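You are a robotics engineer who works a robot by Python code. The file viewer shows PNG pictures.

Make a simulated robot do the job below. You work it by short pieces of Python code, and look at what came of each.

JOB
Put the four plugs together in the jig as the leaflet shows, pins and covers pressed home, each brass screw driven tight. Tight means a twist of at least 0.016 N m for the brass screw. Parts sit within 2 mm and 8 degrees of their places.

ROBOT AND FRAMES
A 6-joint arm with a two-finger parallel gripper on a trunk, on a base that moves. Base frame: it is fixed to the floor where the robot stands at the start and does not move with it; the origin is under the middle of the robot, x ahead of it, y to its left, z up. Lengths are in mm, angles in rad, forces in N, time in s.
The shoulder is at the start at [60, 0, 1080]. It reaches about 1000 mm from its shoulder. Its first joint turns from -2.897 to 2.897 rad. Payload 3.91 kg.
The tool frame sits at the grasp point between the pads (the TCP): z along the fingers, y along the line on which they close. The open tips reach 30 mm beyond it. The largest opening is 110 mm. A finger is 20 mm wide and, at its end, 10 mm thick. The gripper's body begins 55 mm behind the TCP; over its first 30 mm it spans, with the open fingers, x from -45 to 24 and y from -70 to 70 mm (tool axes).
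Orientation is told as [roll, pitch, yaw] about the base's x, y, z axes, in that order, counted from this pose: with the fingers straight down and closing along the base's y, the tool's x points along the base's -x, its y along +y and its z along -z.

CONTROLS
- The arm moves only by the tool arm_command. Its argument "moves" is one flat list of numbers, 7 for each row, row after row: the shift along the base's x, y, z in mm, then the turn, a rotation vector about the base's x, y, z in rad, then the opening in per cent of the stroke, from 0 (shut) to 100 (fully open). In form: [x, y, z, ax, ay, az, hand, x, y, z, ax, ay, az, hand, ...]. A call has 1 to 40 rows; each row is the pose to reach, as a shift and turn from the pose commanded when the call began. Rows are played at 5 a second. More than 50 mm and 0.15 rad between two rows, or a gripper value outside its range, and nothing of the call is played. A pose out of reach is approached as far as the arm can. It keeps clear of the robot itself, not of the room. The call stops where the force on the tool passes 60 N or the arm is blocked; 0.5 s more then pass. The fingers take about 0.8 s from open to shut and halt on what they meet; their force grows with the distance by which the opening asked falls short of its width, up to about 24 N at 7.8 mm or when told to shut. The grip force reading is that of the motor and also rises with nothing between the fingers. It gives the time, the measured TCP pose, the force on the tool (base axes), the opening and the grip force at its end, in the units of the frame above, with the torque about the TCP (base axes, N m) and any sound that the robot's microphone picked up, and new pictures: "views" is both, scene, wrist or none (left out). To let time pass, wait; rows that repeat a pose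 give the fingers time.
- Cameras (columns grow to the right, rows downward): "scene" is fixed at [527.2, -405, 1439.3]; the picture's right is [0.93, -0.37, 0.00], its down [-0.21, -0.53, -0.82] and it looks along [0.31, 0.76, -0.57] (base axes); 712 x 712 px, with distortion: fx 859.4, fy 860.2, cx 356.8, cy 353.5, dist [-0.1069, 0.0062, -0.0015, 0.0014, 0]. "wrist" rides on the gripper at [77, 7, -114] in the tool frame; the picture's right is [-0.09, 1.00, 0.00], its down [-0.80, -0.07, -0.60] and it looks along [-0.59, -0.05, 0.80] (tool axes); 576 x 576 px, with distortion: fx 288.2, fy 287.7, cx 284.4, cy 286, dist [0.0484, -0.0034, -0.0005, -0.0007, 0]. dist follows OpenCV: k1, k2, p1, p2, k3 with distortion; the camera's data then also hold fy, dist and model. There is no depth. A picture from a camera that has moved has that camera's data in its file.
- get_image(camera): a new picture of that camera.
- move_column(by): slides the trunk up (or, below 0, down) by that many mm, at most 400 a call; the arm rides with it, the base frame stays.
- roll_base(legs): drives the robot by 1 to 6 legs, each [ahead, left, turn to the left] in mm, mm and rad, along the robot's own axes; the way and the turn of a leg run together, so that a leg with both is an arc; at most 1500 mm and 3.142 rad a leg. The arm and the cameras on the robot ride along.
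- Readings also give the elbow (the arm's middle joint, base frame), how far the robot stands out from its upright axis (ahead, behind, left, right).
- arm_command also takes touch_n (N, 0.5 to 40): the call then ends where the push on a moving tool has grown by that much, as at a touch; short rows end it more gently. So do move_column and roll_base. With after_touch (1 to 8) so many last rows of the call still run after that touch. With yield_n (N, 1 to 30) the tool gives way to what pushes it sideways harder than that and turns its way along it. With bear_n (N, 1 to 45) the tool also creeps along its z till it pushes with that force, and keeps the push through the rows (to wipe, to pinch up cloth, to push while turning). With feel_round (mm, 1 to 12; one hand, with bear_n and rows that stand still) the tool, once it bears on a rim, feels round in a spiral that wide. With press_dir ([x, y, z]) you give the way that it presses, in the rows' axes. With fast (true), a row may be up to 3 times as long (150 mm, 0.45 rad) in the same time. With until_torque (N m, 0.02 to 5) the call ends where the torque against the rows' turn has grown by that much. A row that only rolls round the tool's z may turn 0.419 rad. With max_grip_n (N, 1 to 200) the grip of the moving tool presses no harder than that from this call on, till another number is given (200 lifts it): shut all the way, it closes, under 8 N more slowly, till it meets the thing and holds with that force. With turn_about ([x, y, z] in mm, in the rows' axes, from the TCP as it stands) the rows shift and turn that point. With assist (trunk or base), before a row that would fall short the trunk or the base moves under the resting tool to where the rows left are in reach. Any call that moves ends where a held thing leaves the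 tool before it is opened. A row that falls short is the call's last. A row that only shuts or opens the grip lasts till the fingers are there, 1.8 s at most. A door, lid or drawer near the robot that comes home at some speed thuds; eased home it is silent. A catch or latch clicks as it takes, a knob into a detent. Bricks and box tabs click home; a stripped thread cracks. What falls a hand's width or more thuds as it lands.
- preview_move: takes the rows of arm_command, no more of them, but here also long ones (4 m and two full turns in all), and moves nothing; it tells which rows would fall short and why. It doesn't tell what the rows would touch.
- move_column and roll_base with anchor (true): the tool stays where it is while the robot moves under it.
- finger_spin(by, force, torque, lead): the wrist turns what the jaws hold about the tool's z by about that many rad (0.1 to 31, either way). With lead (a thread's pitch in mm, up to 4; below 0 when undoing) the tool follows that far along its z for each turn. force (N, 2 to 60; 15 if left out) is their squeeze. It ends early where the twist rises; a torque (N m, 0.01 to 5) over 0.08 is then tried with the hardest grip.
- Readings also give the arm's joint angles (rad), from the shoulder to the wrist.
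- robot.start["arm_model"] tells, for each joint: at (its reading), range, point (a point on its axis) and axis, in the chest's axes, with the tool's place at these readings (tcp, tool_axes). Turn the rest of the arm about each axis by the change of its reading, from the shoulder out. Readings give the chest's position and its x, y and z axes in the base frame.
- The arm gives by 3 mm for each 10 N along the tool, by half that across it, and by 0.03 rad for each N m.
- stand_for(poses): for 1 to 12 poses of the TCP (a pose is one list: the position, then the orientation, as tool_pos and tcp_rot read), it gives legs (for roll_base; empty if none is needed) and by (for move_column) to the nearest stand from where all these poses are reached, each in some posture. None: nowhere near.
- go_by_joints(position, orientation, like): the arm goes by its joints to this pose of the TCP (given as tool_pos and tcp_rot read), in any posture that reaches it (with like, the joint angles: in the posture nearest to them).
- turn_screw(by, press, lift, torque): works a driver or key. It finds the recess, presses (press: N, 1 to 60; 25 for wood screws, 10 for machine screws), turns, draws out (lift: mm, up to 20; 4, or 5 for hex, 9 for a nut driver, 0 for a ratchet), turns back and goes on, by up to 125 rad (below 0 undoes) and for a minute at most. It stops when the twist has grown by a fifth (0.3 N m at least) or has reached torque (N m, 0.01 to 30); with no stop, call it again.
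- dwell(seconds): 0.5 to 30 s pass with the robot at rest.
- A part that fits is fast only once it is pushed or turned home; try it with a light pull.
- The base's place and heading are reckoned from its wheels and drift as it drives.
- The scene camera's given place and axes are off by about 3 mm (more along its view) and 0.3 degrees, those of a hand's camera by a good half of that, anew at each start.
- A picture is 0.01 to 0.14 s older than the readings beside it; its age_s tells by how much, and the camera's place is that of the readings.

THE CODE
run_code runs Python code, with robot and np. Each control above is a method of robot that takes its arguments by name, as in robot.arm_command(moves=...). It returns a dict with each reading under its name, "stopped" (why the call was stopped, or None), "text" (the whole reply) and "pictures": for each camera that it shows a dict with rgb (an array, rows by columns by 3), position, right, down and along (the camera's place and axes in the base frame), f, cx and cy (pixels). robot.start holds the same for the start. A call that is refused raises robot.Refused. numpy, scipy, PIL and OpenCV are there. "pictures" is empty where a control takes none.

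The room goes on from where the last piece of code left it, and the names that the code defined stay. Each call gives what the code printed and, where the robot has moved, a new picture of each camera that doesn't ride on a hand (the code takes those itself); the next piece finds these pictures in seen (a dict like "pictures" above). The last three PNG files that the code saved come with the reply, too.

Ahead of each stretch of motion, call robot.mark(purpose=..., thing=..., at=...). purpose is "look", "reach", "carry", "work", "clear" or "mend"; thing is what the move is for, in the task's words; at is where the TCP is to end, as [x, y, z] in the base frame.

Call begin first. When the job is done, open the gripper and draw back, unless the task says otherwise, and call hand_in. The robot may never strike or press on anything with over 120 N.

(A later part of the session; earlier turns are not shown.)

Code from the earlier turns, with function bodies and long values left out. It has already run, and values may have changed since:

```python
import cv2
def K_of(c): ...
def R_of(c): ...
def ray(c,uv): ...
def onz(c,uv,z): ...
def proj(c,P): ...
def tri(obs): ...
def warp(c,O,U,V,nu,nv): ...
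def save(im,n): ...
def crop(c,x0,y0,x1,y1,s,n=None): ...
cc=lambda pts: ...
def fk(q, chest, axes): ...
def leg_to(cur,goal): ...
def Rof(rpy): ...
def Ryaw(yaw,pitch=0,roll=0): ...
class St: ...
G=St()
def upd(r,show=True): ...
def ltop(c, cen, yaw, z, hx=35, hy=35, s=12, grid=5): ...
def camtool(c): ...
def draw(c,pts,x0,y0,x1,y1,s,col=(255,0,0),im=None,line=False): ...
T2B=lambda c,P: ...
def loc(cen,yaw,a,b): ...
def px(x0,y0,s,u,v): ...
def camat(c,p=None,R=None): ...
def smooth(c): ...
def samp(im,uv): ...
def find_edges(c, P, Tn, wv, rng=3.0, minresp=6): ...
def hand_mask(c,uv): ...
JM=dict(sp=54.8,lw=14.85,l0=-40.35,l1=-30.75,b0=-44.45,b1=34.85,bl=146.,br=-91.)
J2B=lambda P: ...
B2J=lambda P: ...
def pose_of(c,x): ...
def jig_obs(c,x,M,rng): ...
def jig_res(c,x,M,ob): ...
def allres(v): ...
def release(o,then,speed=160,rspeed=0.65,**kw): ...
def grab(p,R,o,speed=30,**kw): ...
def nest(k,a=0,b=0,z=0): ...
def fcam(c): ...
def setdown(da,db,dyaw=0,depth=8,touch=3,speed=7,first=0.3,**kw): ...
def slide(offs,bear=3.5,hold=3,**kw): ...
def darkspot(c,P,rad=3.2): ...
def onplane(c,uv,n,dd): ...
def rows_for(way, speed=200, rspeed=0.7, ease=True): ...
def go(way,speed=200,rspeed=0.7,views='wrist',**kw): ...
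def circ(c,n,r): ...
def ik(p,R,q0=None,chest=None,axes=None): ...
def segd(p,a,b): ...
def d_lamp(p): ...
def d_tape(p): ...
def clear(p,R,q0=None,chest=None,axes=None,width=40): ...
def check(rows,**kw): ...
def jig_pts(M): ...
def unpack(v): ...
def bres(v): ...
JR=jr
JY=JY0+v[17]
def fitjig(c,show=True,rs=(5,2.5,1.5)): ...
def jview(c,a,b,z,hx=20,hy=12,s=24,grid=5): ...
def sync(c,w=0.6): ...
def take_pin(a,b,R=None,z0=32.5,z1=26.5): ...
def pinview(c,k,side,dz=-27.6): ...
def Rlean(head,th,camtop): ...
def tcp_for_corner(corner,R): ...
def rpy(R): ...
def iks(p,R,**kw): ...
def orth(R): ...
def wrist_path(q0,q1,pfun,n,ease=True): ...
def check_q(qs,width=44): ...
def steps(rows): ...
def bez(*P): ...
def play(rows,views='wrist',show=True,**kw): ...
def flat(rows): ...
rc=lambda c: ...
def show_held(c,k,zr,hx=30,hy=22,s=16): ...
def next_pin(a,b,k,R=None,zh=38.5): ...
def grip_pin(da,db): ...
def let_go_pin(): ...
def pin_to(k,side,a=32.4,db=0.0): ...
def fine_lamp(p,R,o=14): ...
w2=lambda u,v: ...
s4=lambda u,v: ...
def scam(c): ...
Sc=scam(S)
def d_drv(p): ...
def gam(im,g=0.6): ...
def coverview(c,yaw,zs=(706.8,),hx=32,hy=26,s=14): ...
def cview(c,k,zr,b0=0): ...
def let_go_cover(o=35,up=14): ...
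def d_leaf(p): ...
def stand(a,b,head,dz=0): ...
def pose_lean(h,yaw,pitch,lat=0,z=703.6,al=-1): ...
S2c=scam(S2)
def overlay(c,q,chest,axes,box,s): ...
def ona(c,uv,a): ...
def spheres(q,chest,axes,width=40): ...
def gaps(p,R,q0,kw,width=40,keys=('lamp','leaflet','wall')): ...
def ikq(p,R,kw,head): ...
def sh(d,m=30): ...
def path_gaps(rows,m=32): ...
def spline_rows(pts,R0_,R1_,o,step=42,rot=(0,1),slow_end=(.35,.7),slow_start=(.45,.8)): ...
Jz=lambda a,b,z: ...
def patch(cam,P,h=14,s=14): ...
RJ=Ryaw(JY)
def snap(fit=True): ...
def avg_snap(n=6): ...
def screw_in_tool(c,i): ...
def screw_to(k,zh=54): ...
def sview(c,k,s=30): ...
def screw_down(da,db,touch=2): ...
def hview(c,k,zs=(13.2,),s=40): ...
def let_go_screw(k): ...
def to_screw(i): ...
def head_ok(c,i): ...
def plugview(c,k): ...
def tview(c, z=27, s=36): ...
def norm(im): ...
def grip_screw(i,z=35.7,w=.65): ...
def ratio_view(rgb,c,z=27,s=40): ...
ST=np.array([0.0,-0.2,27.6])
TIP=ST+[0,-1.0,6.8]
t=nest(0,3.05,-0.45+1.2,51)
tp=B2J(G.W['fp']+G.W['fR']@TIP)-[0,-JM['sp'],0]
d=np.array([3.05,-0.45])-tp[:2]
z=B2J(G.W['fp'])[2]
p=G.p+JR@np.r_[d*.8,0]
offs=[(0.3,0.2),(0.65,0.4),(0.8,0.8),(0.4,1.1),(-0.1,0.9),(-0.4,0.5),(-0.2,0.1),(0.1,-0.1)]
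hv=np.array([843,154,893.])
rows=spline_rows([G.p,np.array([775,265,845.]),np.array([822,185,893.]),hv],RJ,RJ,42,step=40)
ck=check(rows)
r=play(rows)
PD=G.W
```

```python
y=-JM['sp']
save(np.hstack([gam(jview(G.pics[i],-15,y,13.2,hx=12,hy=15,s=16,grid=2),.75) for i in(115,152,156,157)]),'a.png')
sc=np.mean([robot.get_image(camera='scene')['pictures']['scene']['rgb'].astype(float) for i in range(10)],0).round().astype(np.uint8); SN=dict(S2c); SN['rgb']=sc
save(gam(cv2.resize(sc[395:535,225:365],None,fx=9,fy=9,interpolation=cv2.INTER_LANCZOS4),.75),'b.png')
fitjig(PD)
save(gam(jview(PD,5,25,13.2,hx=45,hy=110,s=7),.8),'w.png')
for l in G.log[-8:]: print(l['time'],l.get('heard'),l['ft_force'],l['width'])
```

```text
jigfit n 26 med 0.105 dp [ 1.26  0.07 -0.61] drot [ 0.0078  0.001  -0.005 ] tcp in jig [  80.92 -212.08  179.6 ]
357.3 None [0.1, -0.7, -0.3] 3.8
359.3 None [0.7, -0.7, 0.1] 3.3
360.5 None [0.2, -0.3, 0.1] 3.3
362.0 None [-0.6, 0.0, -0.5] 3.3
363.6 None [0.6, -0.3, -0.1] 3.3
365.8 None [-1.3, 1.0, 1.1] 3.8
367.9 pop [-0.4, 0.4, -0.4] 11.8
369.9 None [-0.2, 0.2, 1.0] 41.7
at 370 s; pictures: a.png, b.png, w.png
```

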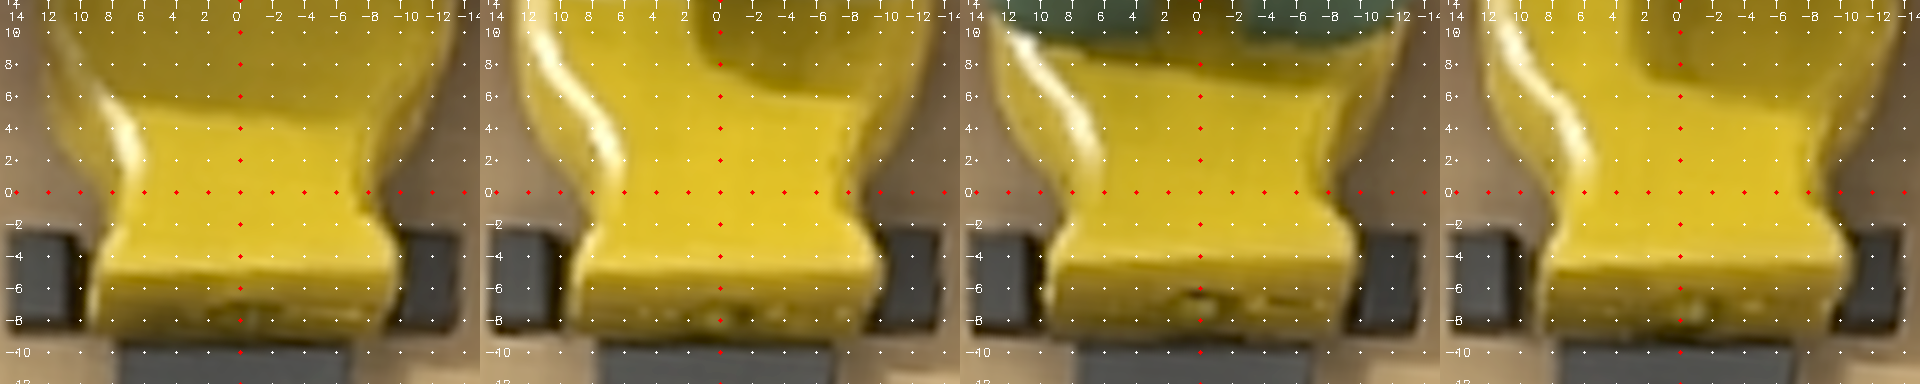

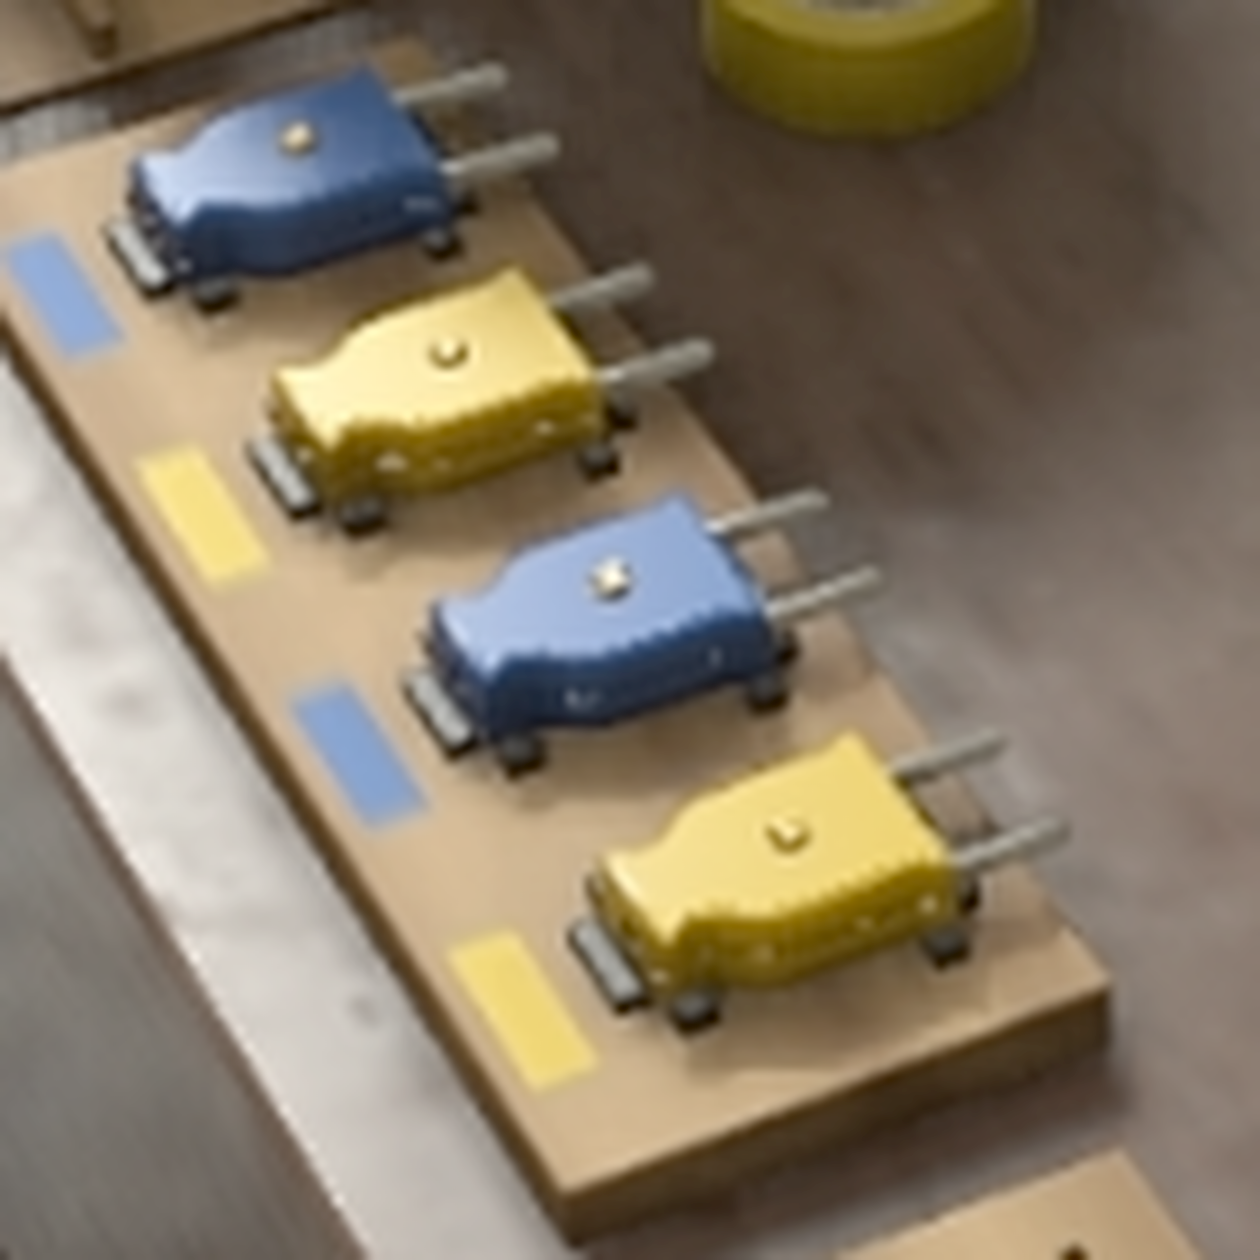

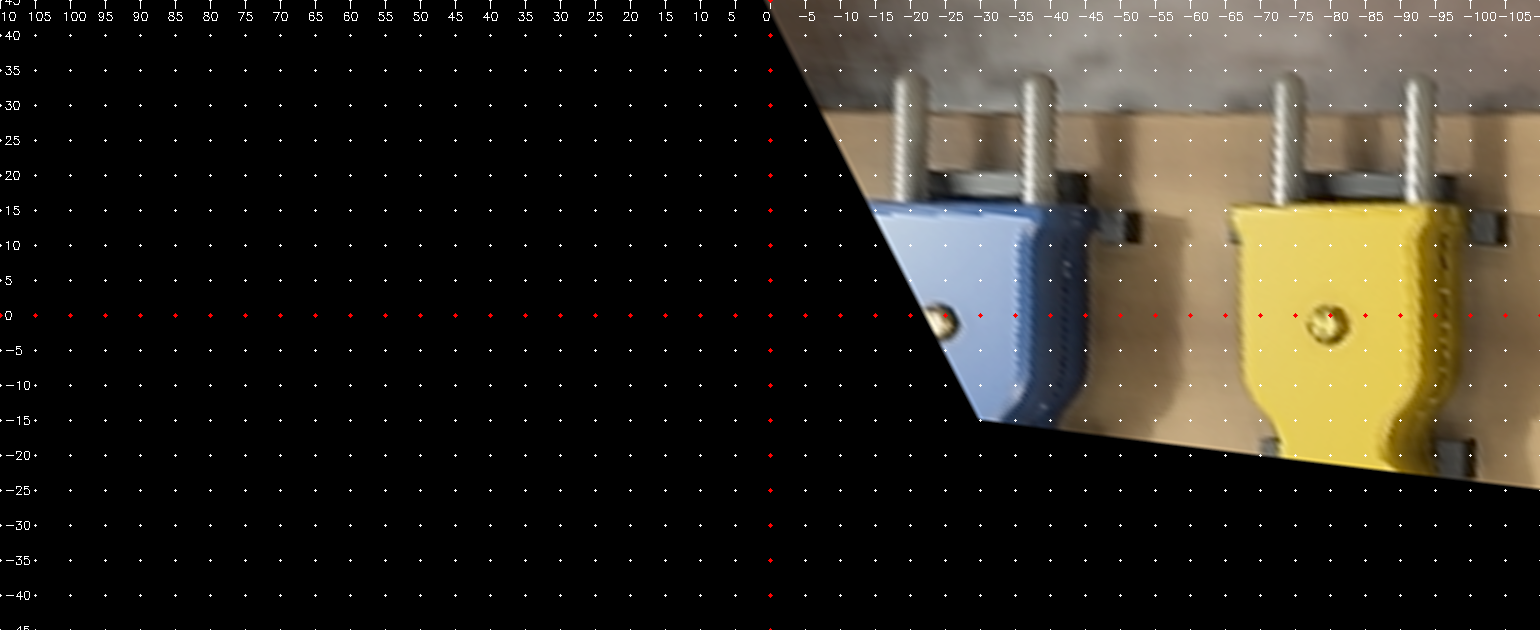

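```python
for i,l in enumerate(G.log):
    if l.get('heard'): print(i,l['time'],repr(l['heard']),B2J(l['tool_pos']).round(0),l['ft_force'],l['width'],(l['stopped'] or '')[:40])
y=-JM['sp']
save(np.hstack([gam(jview(G.pics[i],28,y,6.7,hx=16,hy=16,s=16,grid=2),.75) for i in(103,115,130,157)]),'a.png')
```

```text
29 66.8 'snap' [ 33. 121.  35.] [-0.6, 0.2, 1.1] 2.7 stopped in row 9: the force on the tool 
35 78.0 'snap' [ 33. 100.  34.] [-0.1, 0.3, 3.6] 3.1 
37 80.7 'pop' [ -3. 236.  38.] [-1.0, -0.2, -0.3] 13.0 
41 97.6 'pop' [147.  50.  20.] [-0.8, -0.8, -0.3] 26.7 
47 109.3 'snap' [34. 66. 34.] [-0.2, -0.7, 1.0] 2.7 stopped in row 10: the force on the tool
69 165.2 'snap' [31. 47. 34.] [1.0, 0.2, -0.7] 3.1 stopped in row 6: the force on the tool 
77 177.6 'snap' [ 33. 118.  32.] [0.5, 0.6, 4.7] 2.8 
82 188.1 'snap' [ 33. 101.  34.] [1.6, -1.1, 0.9] 2.6 stopped in row 9: the force on the tool 
87 198.0 'snap' [34. 10. 34.] [0.8, 1.8, 0.0] 2.8 stopped in row 8: the force on the tool 
92 208.5 'snap' [34. -9. 34.] [-2.2, -0.6, 0.8] 2.8 stopped in row 7: the force on the tool 
97 220.0 'snap' [ 31. -45.  34.] [-0.6, 0.3, -0.2] 2.7 stopped in row 8: the force on the tool 
102 231.9 'snap' [ 30. -65.  34.] [-0.3, -1.0, -0.5] 2.6 stopped in row 8: the force on the tool 
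107 246.0 'snap' [ 1. -1. 38.] [0.1, 0.0, 0.5] 26.6 stopped in row 9: the force on the tool 
114 262.6 'snap' [  3. -54.  37.] [1.7, 0.6, 0.2] 26.6 
119 279.2 'snap' [  8. 109.  39.] [0.8, 0.1, 1.7] 26.7 stopped in row 9: the force on the tool 
129 309.9 'snap' [10. 55. 37.] [0.9, -1.0, 2.7] 26.5 stopped in row 8: the force on the tool 
159 367.9 'pop' [  3. -56.  54.] [-0.4, 0.4, -0.4] 11.8
at 370 s; pictures: none, as the robot has not moved
```

```python
t=nest(0,2.6,-0.4,47)
robot.mark(purpose='mend',thing='yellow cover',at=list(t-[0,0,9]))
rows=spline_rows([G.p,np.array([822,187,892.]),np.array([775,265,845.]),t+[0,0,14],t],RJ,RJ,36,step=40,slow_end=(.15,.35,.7)); ck=check(rows); print(ck,steps(rows)); assert min(v[0] for v in ck.values())>10
r=play(rows); fitjig(G.W); avg_snap(4); PM=G.W
y=-JM['sp']
save(np.hstack([gam(jview(c,10,y,13.2,hx=34,hy=18,s=14,grid=2),.75) for c in(G.pics[115],PM)]),'a.png')
```

```text
{'lamp': (278, 'upper', 7), 'leaflet': (232, 'wrist', 3), 'driver': (11, 'finger', 0), 'tape': (175, 'box', 8), 'wall': (211, 'wrist', 0)} (np.float64(37.5), np.float64(0.0))
t 372.0 posJ [  2.7 -56.1  47.4] cmdJ [  2.6 -55.3  47. ] rot [0.003, 0.0, 0.107] F [-0.4, 0.1, 0.3] T [0.0, -0.01, 0.01] w 36.0 gf 0.1 ['stops so far: 1, the hardest at 102 N'] pic 159
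jigfit n 156 med 0.092 dp [ 0.15 -1.06  0.9 ] drot [ 0.0066 -0.0008 -0.0011] tcp in jig [  2.75 -56.35  47.9 ]
at 372 s; pictures: scene, a.png
```

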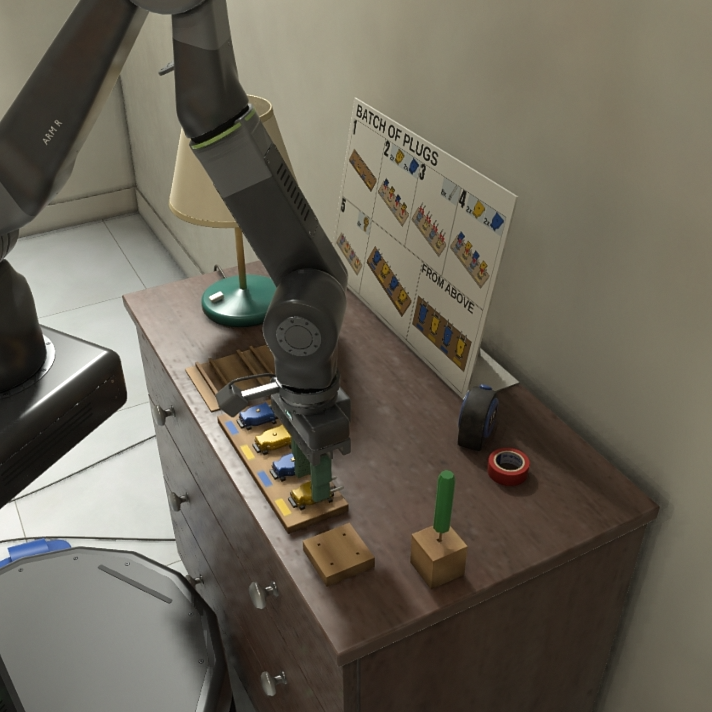

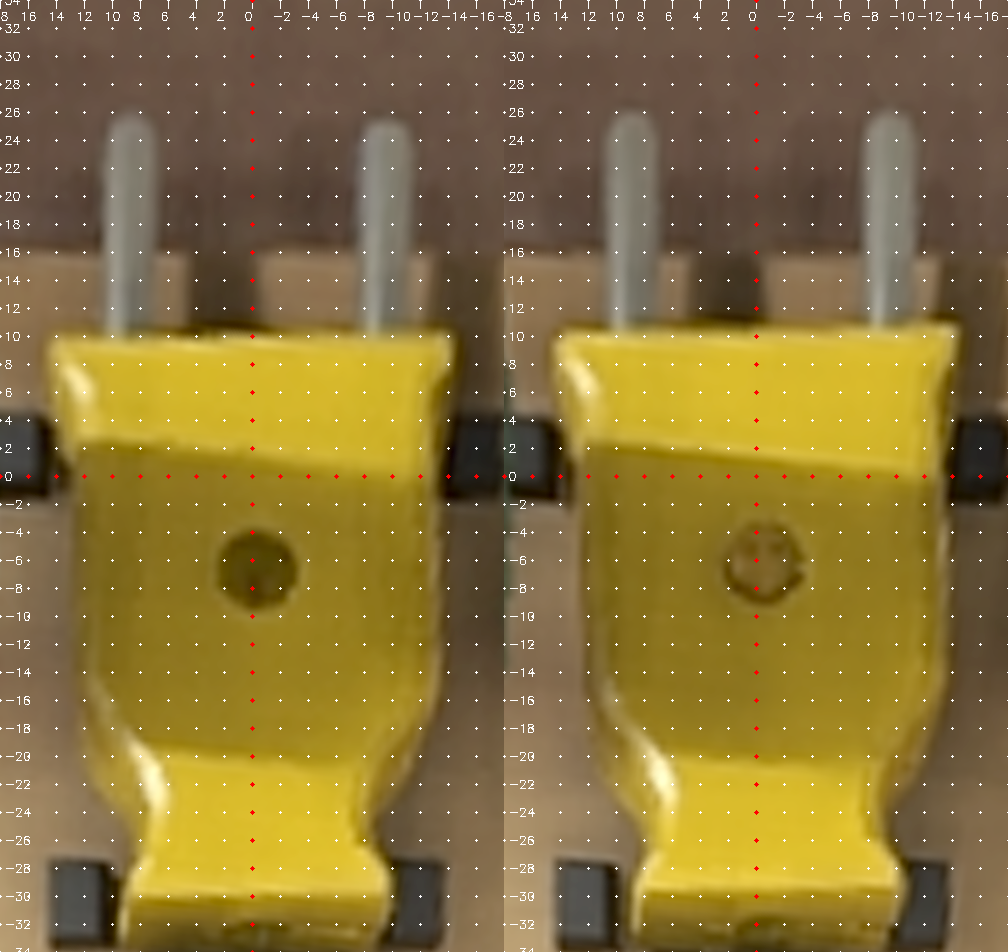

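```python
g=G.p+JR@np.array([0,0.8,-9.4]); robot.mark(purpose='mend',thing='yellow cover',at=list(g))
r=grab(g,RJ,36,speed=25); fitjig(G.W); print(r.get('heard')); assert 25<r['width']<28
r=slide([(0,0)],bear=9,hold=4); print(r.get('heard'))
save(cview(G.W,0,13.2-B2J(G.W['fp'])[2]),'a.png')
```

```text
t 373.4 posJ [  0.9 -54.9  37.2] cmdJ [  2.6 -54.5  37.6] rot [0.004, 0.001, 0.107] F [1.0, -1.2, 0.0] T [0.0, -0.01, 0.02] w 26.5 gf 23.7 ['heard: snap', 'stops so far: 1, the hardest at 102 N'] pic 160
jigfit n 155 med 0.077 dp [-0.37 -0.55 -0.5 ] drot [ 0.0078  0.0005 -0.0007] tcp in jig [  2.23 -55.04  37.1 ]
snap
t 374.6 posJ [  1.  -54.8  36.7] cmdJ [  2.6 -54.5  36.7] rot [0.003, 0.001, 0.107] F [0.5, -0.9, 10.8] T [-0.02, 0.07, -0.01] w 26.5 gf 23.8 ['mean force: [0.26, -0.64, 7.93]', 'stops so far: 1, the hardest at 102 N'] pic 161
jigfit n 155 med 0.09 dp [-0.34 -0.45 -0.08] drot [ 0.0064  0.0003 -0.0003] tcp in jig [  2.26 -54.94  36.63]
None
at 375 s; pictures: scene, a.png
```

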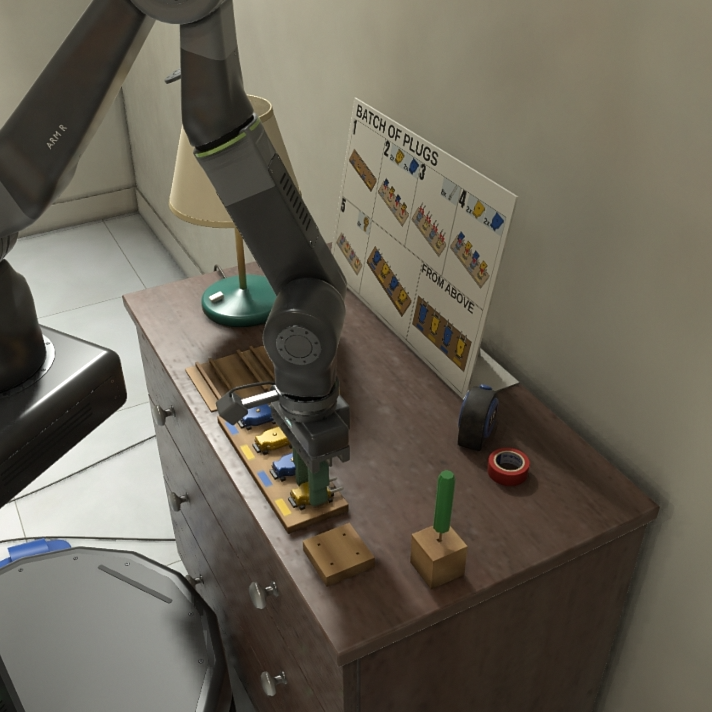

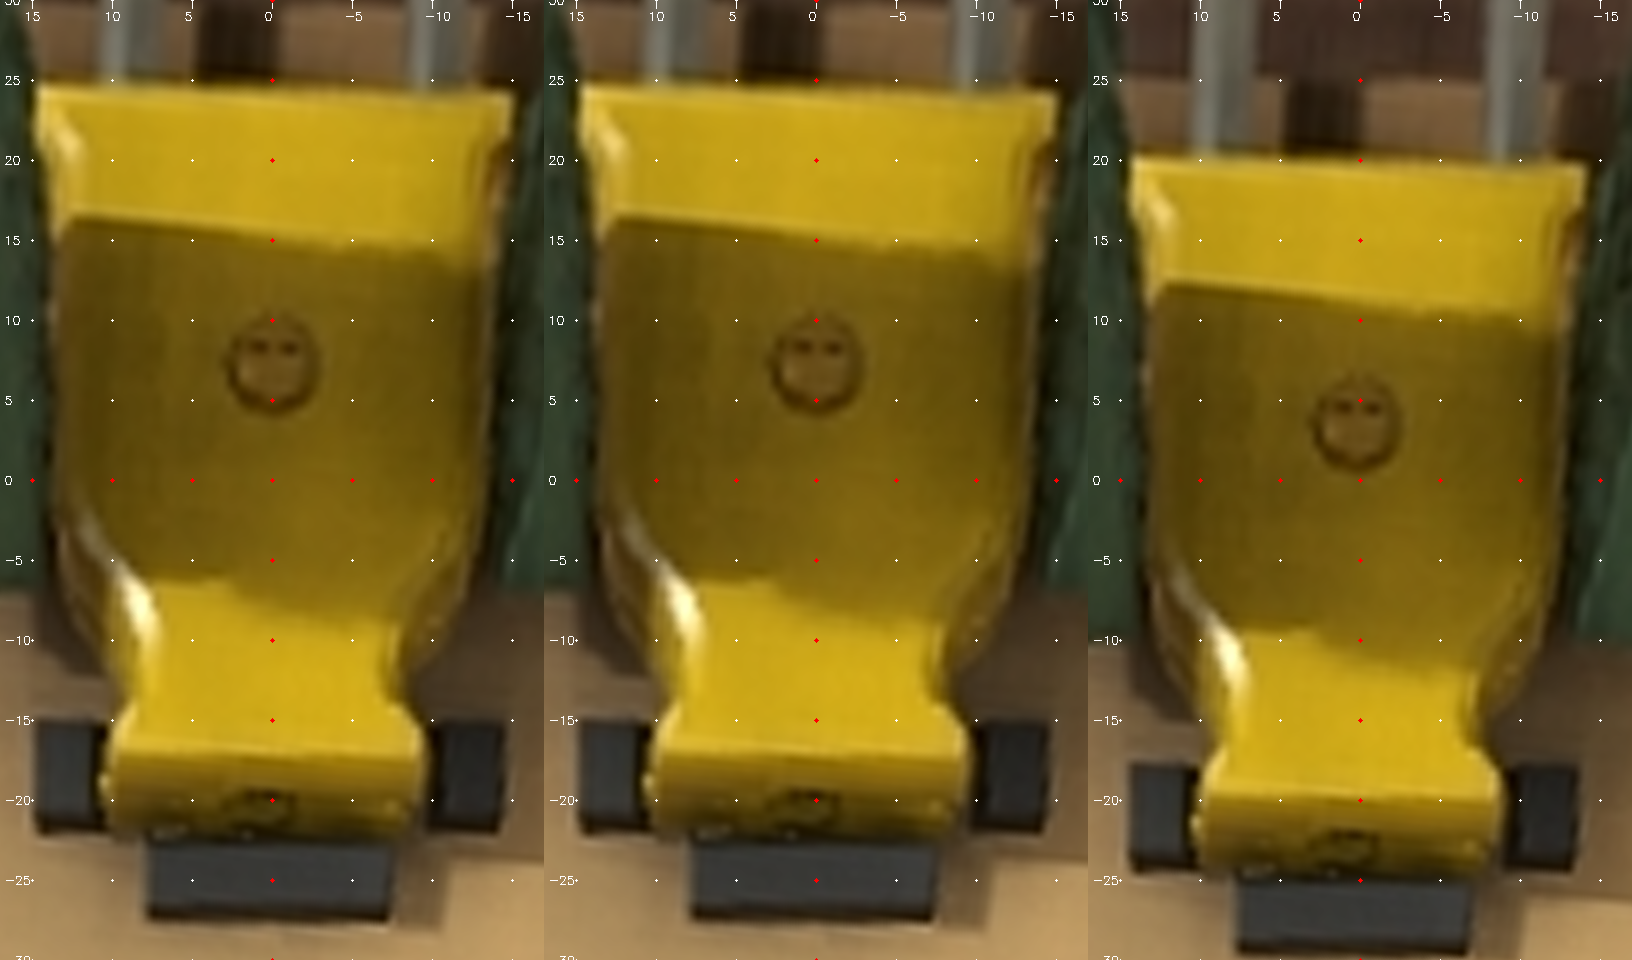

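```python
cD=fcam(PD)
P,e=tri([(cD,px(200,120,6,502,661)),(Sc,s4(667,378))]); print('top',P.round(1),e)
for z in(843,846,849): print(z,onz(cD,px(200,120,6,502,661),z).round(1))
cn=[onz(cD,px(200,120,6,*u),746) for u in[(333,211),(643,180),(657,492),(372,520)]]; print('block',np.round(cn,1),np.mean(cn,0).round(1))
save(np.hstack([ltop(cD,[843,154],JY,z,hx=26,hy=26,s=12,grid=2) for z in(746,768,846)]),'a.png')
save(gam(crop(SN,415,460,475,560,10),.7),'b.png')
```

```text
top [844.3 153.9 843.8] [array([-0. ,  0.4]), array([-0.2,  0.1])]
843 [844.4 154.  843. ]
846 [843.  153.9 846. ]
849 [841.5 153.9 849. ]
block [[823.2 130.9 746. ]
 [818.6 173.7 746. ]
 [862.1 178.7 746. ]
 [867.1 134.8 746. ]] [842.7 154.5 746. ]
at 375 s; pictures: a.png, b.png
```

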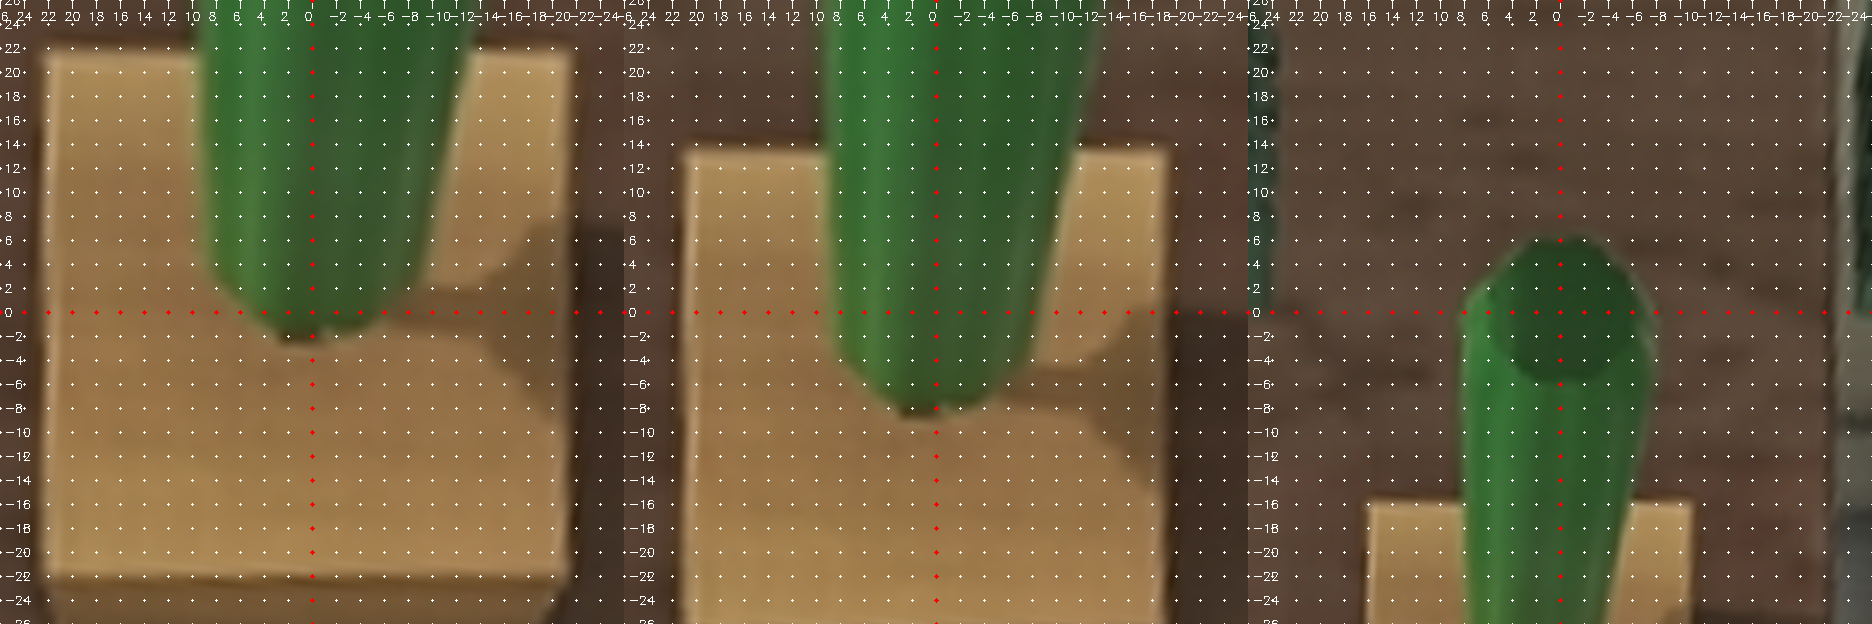

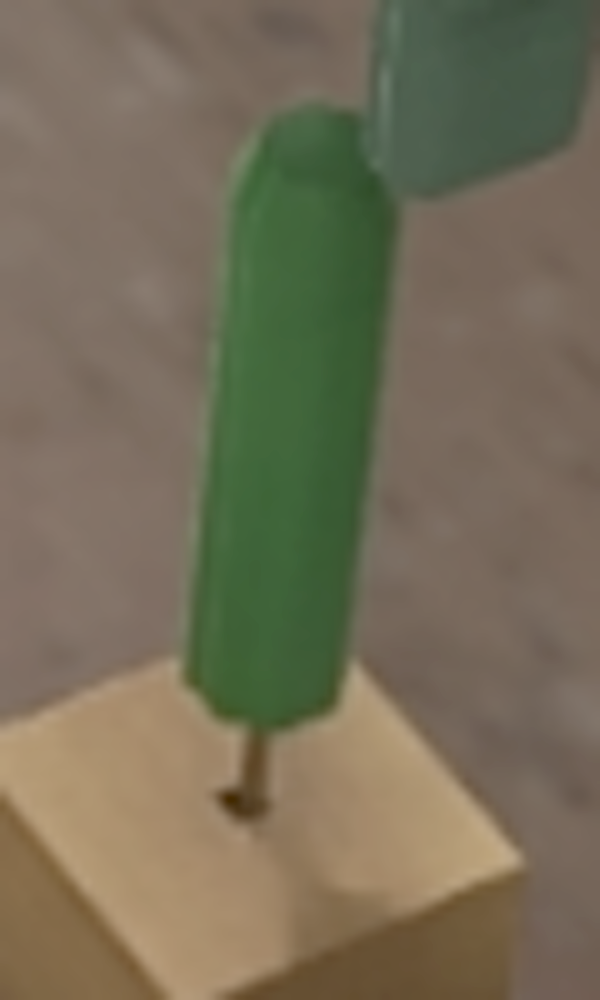

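```python
r=let_go_cover(); print(r.get('heard')); save(cview(G.W,0,13.2-B2J(G.W['fp'])[2]),'b.png')
DTOP=np.array([844.3,153.9,843.8]); DHOLE=np.array([842.7,154.5,746.]); DAX=np.array([0.0102,-0.003,1.])
RD=Ryaw(JY,0.008,0.0)
robot.mark(purpose='reach',thing='driver',at=[844,154,812])
hv=np.array([844.3,154.2,879.])
rows=spline_rows([G.p,np.array([772,268,845.]),np.array([815,192,890.]),np.array([840,160,889.]),hv],RJ,RD,36,step=40,slow_end=(.15,.35,.7)); ck=check(rows); print(ck,steps(rows))
for p,R,o in rows: print(p.round(0),clear(p,R,width=36)[0]['driver'])
```

```text
t 376.4 posJ [  0.2 -54.8  50.5] cmdJ [  2.6 -54.5  50.7] rot [0.004, 0.001, 0.107] F [-0.6, 0.0, 0.2] T [0.01, 0.04, -0.01] w 34.5 gf 0.0 ['stops so far: 1, the hardest at 102 N'] pic 162
jigfit n 158 med 0.065 dp [-1.13 -0.67 -0.39] drot [ 0.0078  0.0005 -0.    ] tcp in jig [  1.47 -55.16  50.32]
None
{'lamp': (282, 'upper', 0), 'leaflet': (234, 'wrist', 2), 'driver': (7, 'finger', 8), 'tape': (182, 'box', 0), 'wall': (200, 'wrist', 8)} (np.float64(38.1), np.float64(0.001))
[753. 298. 780.] (97, 'body')
[759. 289. 808.] (89, 'body')
[770. 272. 840.] (84, 'body')
[784. 246. 865.] (66, 'finger')
[800. 216. 881.] (36, 'finger')
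[820. 185. 891.] (13, 'finger')
[836. 165. 891.] (9, 'finger')
[843. 156. 884.] (8, 'finger')
[844. 154. 879.] (7, 'finger')
at 376 s; pictures: scene, b.png
```

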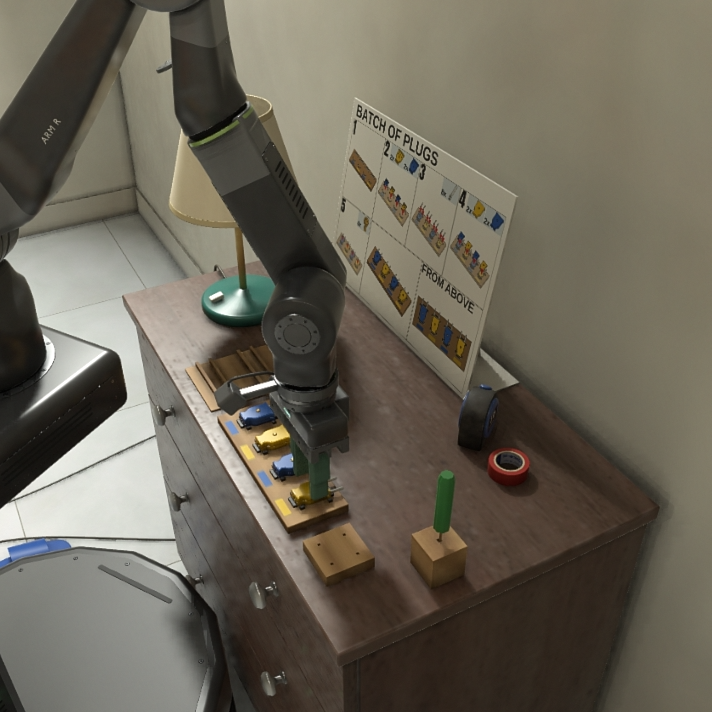

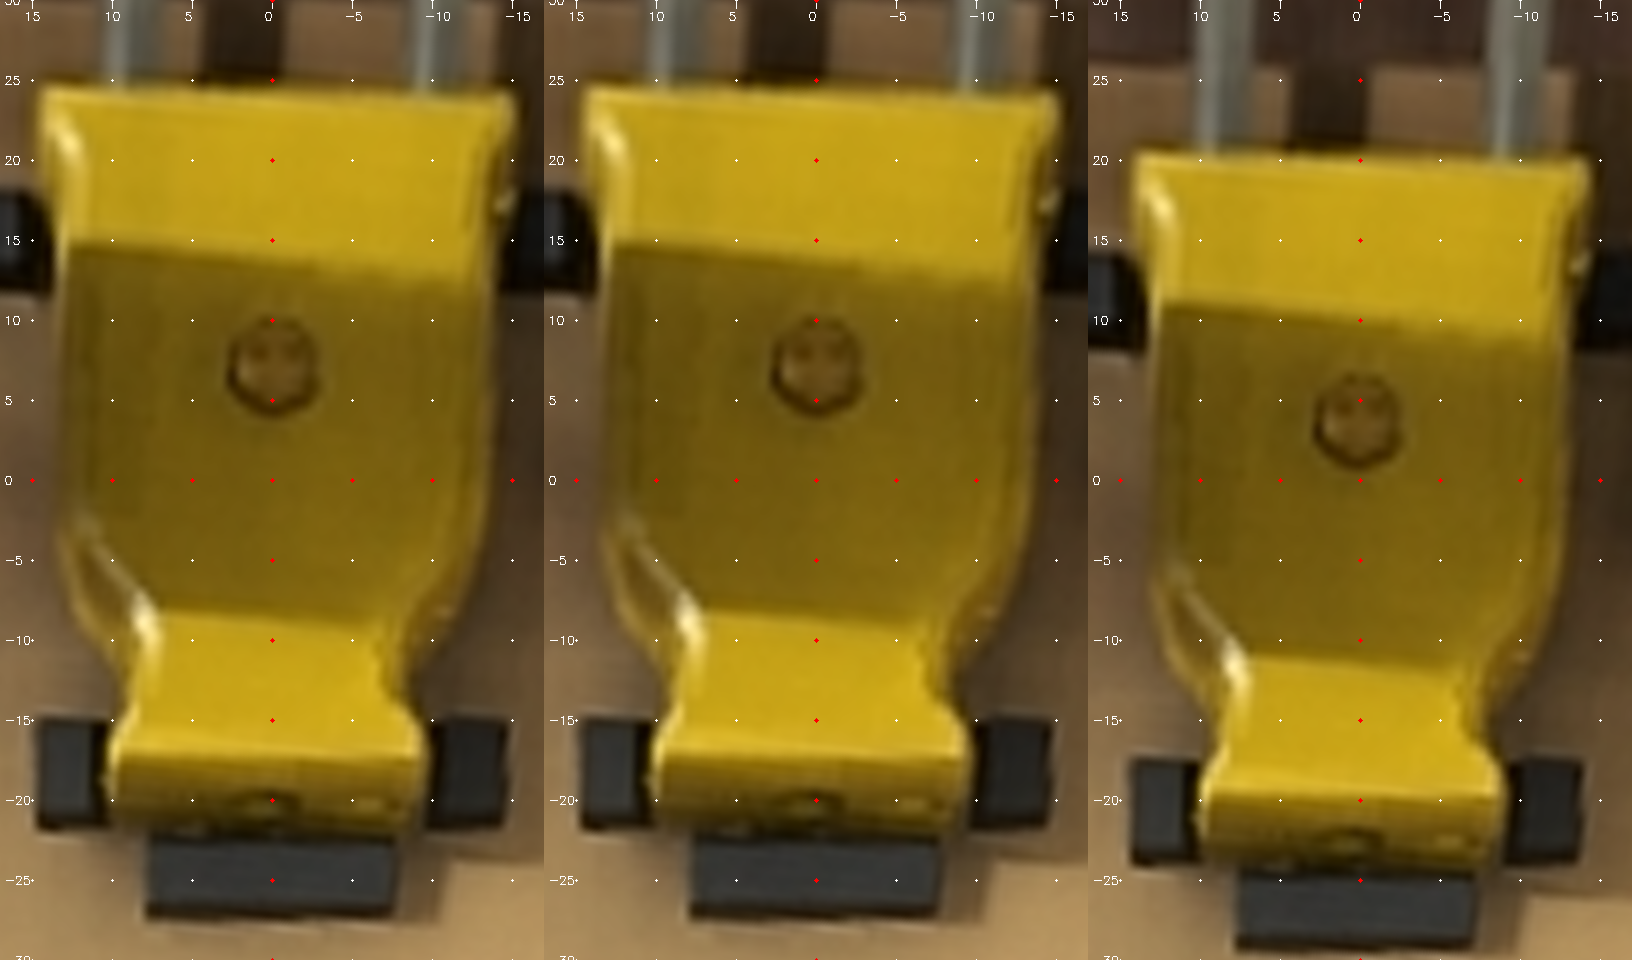

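```python
hv=np.array([844.3,154.2,856.])
rows=spline_rows([G.p,np.array([772,268,845.]),np.array([815,192,891.]),np.array([840,159,888.]),np.array([844.3,154.4,874.]),hv],RJ,RD,36,step=40,slow_end=(.2,.3,.45,.7)); print(steps(rows),[tuple(p.round(0)) for p,R,o in rows[-6:]])
r=play(rows); avg_snap(3); c=G.W; pm=(c['cp']+c['tp'])/2; cam=camat(c,pm,c['tR'])
save(np.hstack([ltop(cam,[843.5,154.2],JY,z,hx=24,hy=24,s=12,grid=2) for z in(746,768,843.8)]),'a.png')
print(pm,c['tp'],c['cp'])
```

```text
(np.float64(38.9), np.float64(0.001)) [(np.float64(802.0), np.float64(214.0), np.float64(884.0)), (np.float64(822.0), np.float64(182.0), np.float64(893.0)), (np.float64(838.0), np.float64(161.0), np.float64(890.0)), (np.float64(844.0), np.float64(155.0), np.float64(875.0)), (np.float64(845.0), np.float64(154.0), np.float64(864.0)), (np.float64(844.0), np.float64(154.0), np.float64(856.0))]
t 378.9 posJ [  79.9 -212.9  141.5] cmdJ [  81.  -212.1  143.2] rot [0.0, 0.01, 0.11] F [0.0, -0.5, -0.5] T [-0.02, 0.0, -0.03] w 35.8 gf 0.1 ['stops so far: 1, the hardest at 102 N'] pic 163
[843.8  153.75 855.15] [843.3 153.3 854.3] [844.3 154.2 856. ]
at 379 s; pictures: scene, a.png
```

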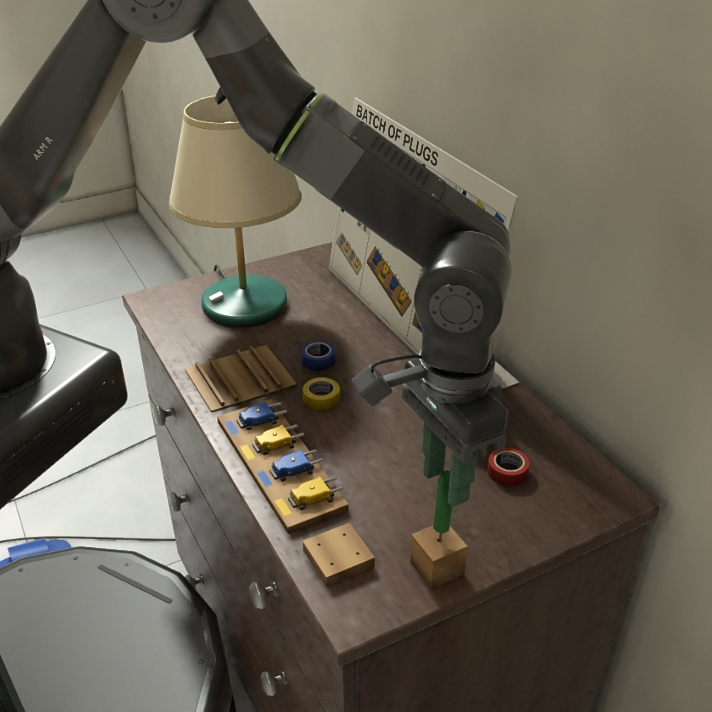

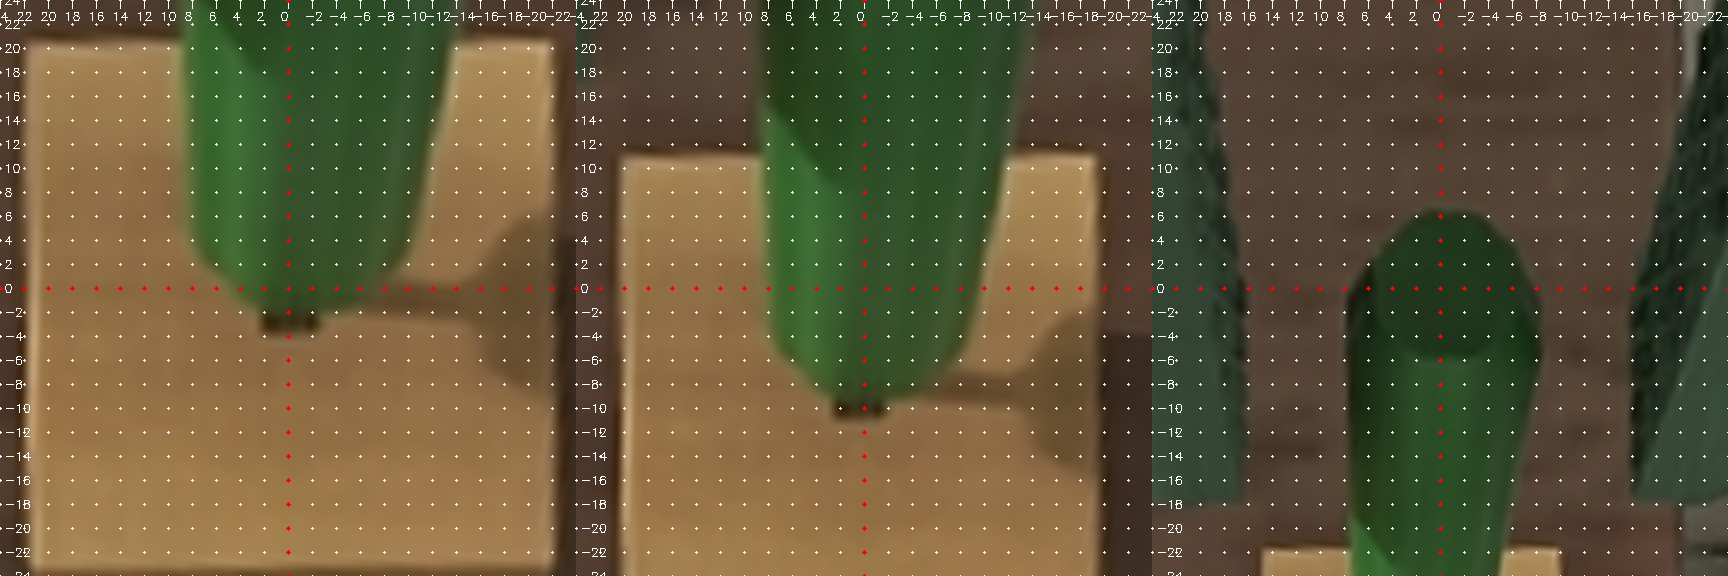

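```python
RD=Ryaw(JY,0.012,0.0)
g=G.p+np.array([-0.3,0.1,-43.5])
robot.mark(purpose='reach',thing='driver',at=list(g))
rows=rows_for([(g,RD,36)],speed=70); rows+=[(g,RD,0)]
r=play(rows); avg_snap(3); PDg=G.W; DG=G.p.copy(); DGR=G.R.copy(); print(r['text'].split('\n')[1:7]); assert 12<r['width']<18
c=G.W; pm=(c['cp']+c['tp'])/2; cam=camat(c,pm,c['tR'])
save(np.hstack([ltop(cam,[843.5,154.2],JY,z,hx=24,hy=24,s=12,grid=2) for z in(746,768,843.8)]),'b.png')
robot.mark(purpose='carry',thing='driver',at=list(nest(3,3.3,0,130)))
up=-RD[:,2]
rows=rows_for([(g+up*8,RD,0,30),(g+up*54,RD,0,80)])
r=play(rows); avg_snap(6); PDl=G.W
crop(PDl,220,130,350,300,8,'a.png');
```

```text
t 380.9 posJ [  81.3 -212.6   98.4] cmdJ [  80.7 -212.    99.7] rot [0.004, 0.007, 0.107] F [-0.9, -0.7, -0.2] T [-0.03, -0.03, 0.01] w 17.4 gf 23.6 ['stops so far: 1, the hardest at 102 N'] pic 164
['tool_pos: [844.7, 153.7, 811.2]', 'tcp_rot: [0.004, 0.007, 0.107]', 'ft_force: [-0.9, -0.7, -0.2]', 'torque: [-0.03, -0.03, 0.01]', 'width: 17.4', 'grip_force: 23.6']
t 382.4 posJ [  80.3 -211.6  153.3] cmdJ [  81.3 -212.   153.7] rot [0.004, 0.007, 0.107] F [-0.4, -0.1, -0.5] T [0.0, 0.02, -0.01] w 17.3 gf 23.9 ['stops so far: 1, the hardest at 102 N'] pic 165
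at 382 s; pictures: scene, b.png, a.png
```

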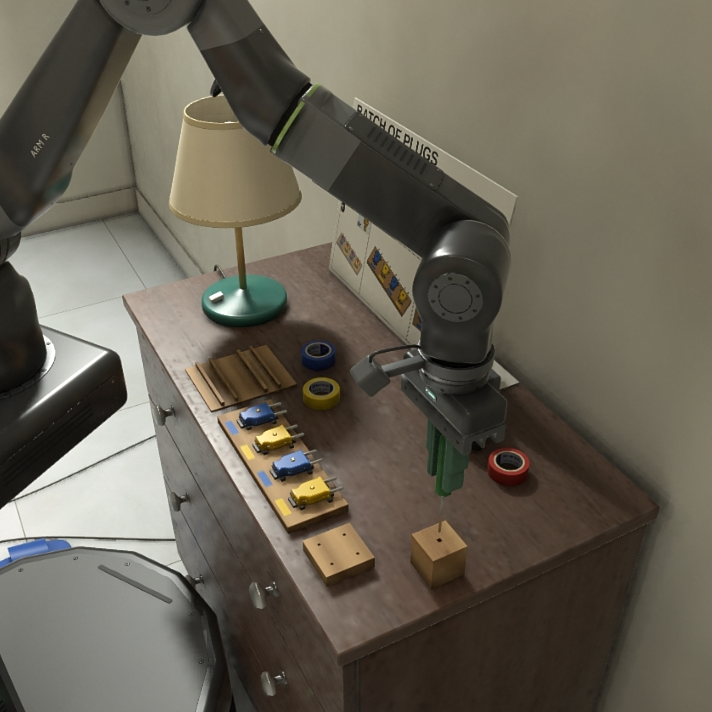

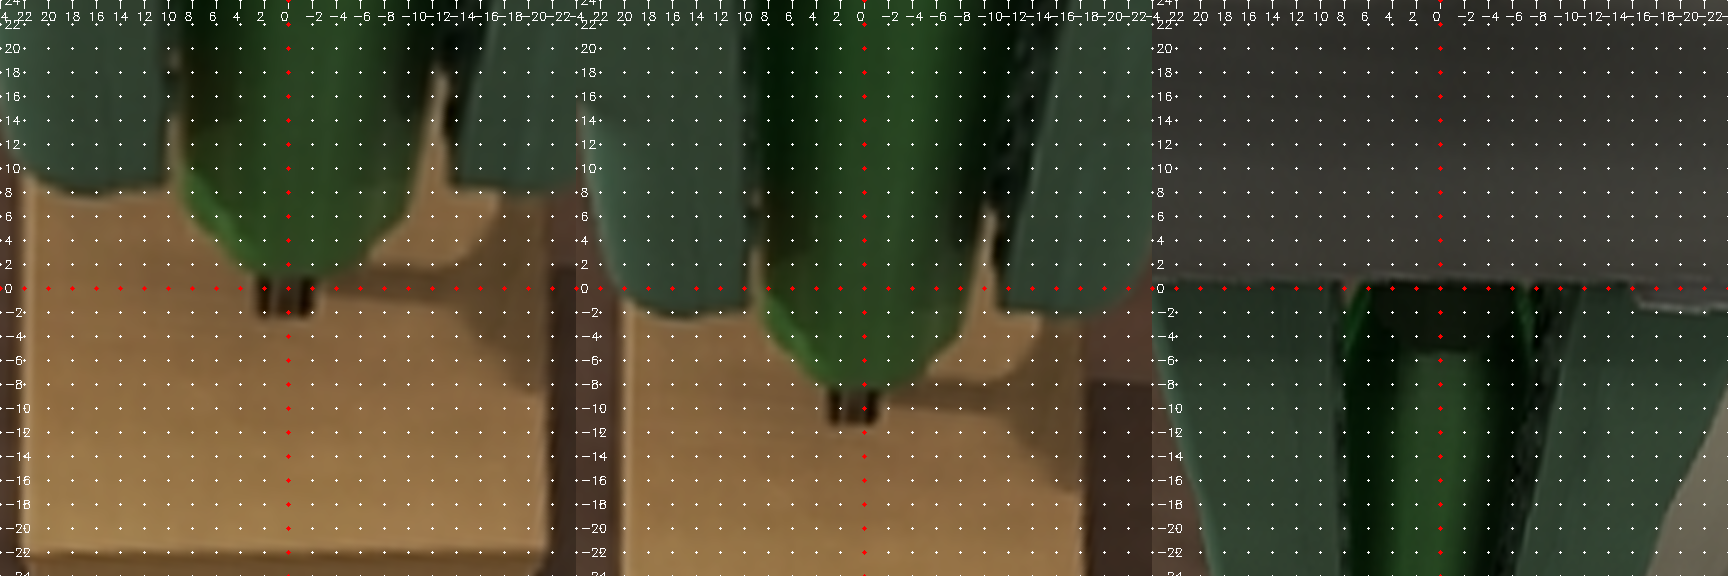

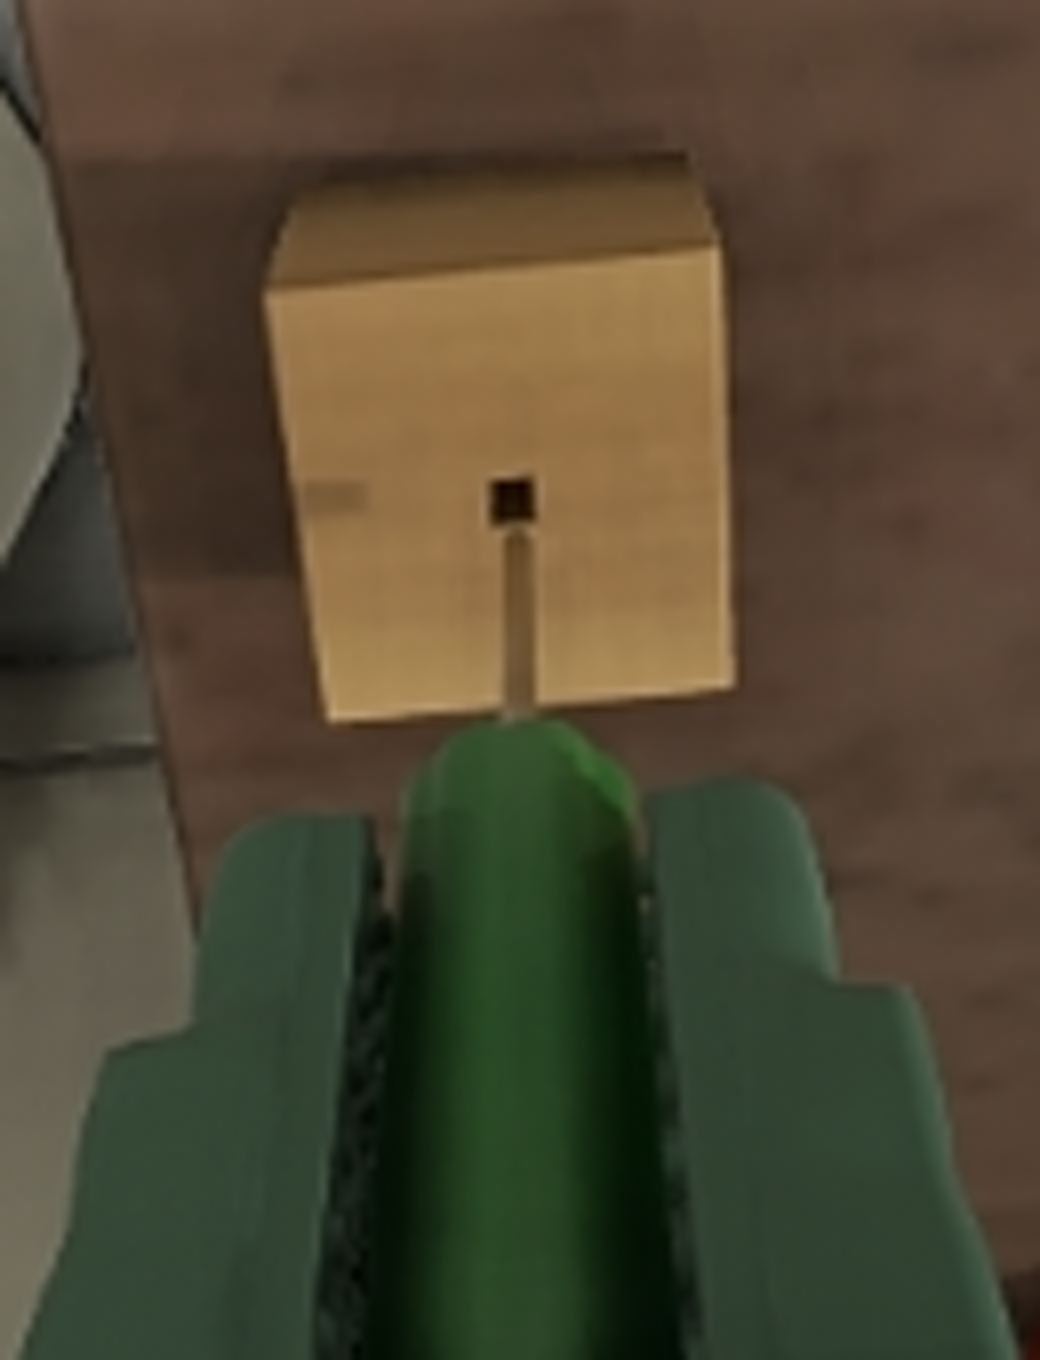

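```python
sc=np.mean([robot.get_image(camera='scene')['pictures']['scene']['rgb'].astype(float) for i in range(10)],0).round().astype(np.uint8); SN2=dict(S2c); SN2['rgb']=sc
save(gam(crop(SN2,422,485,462,555,16),.8),'b.png')
crop(PDl,270,182,300,226,24,'a.png');
```

```text
at 382 s; pictures: b.png, a.png
```

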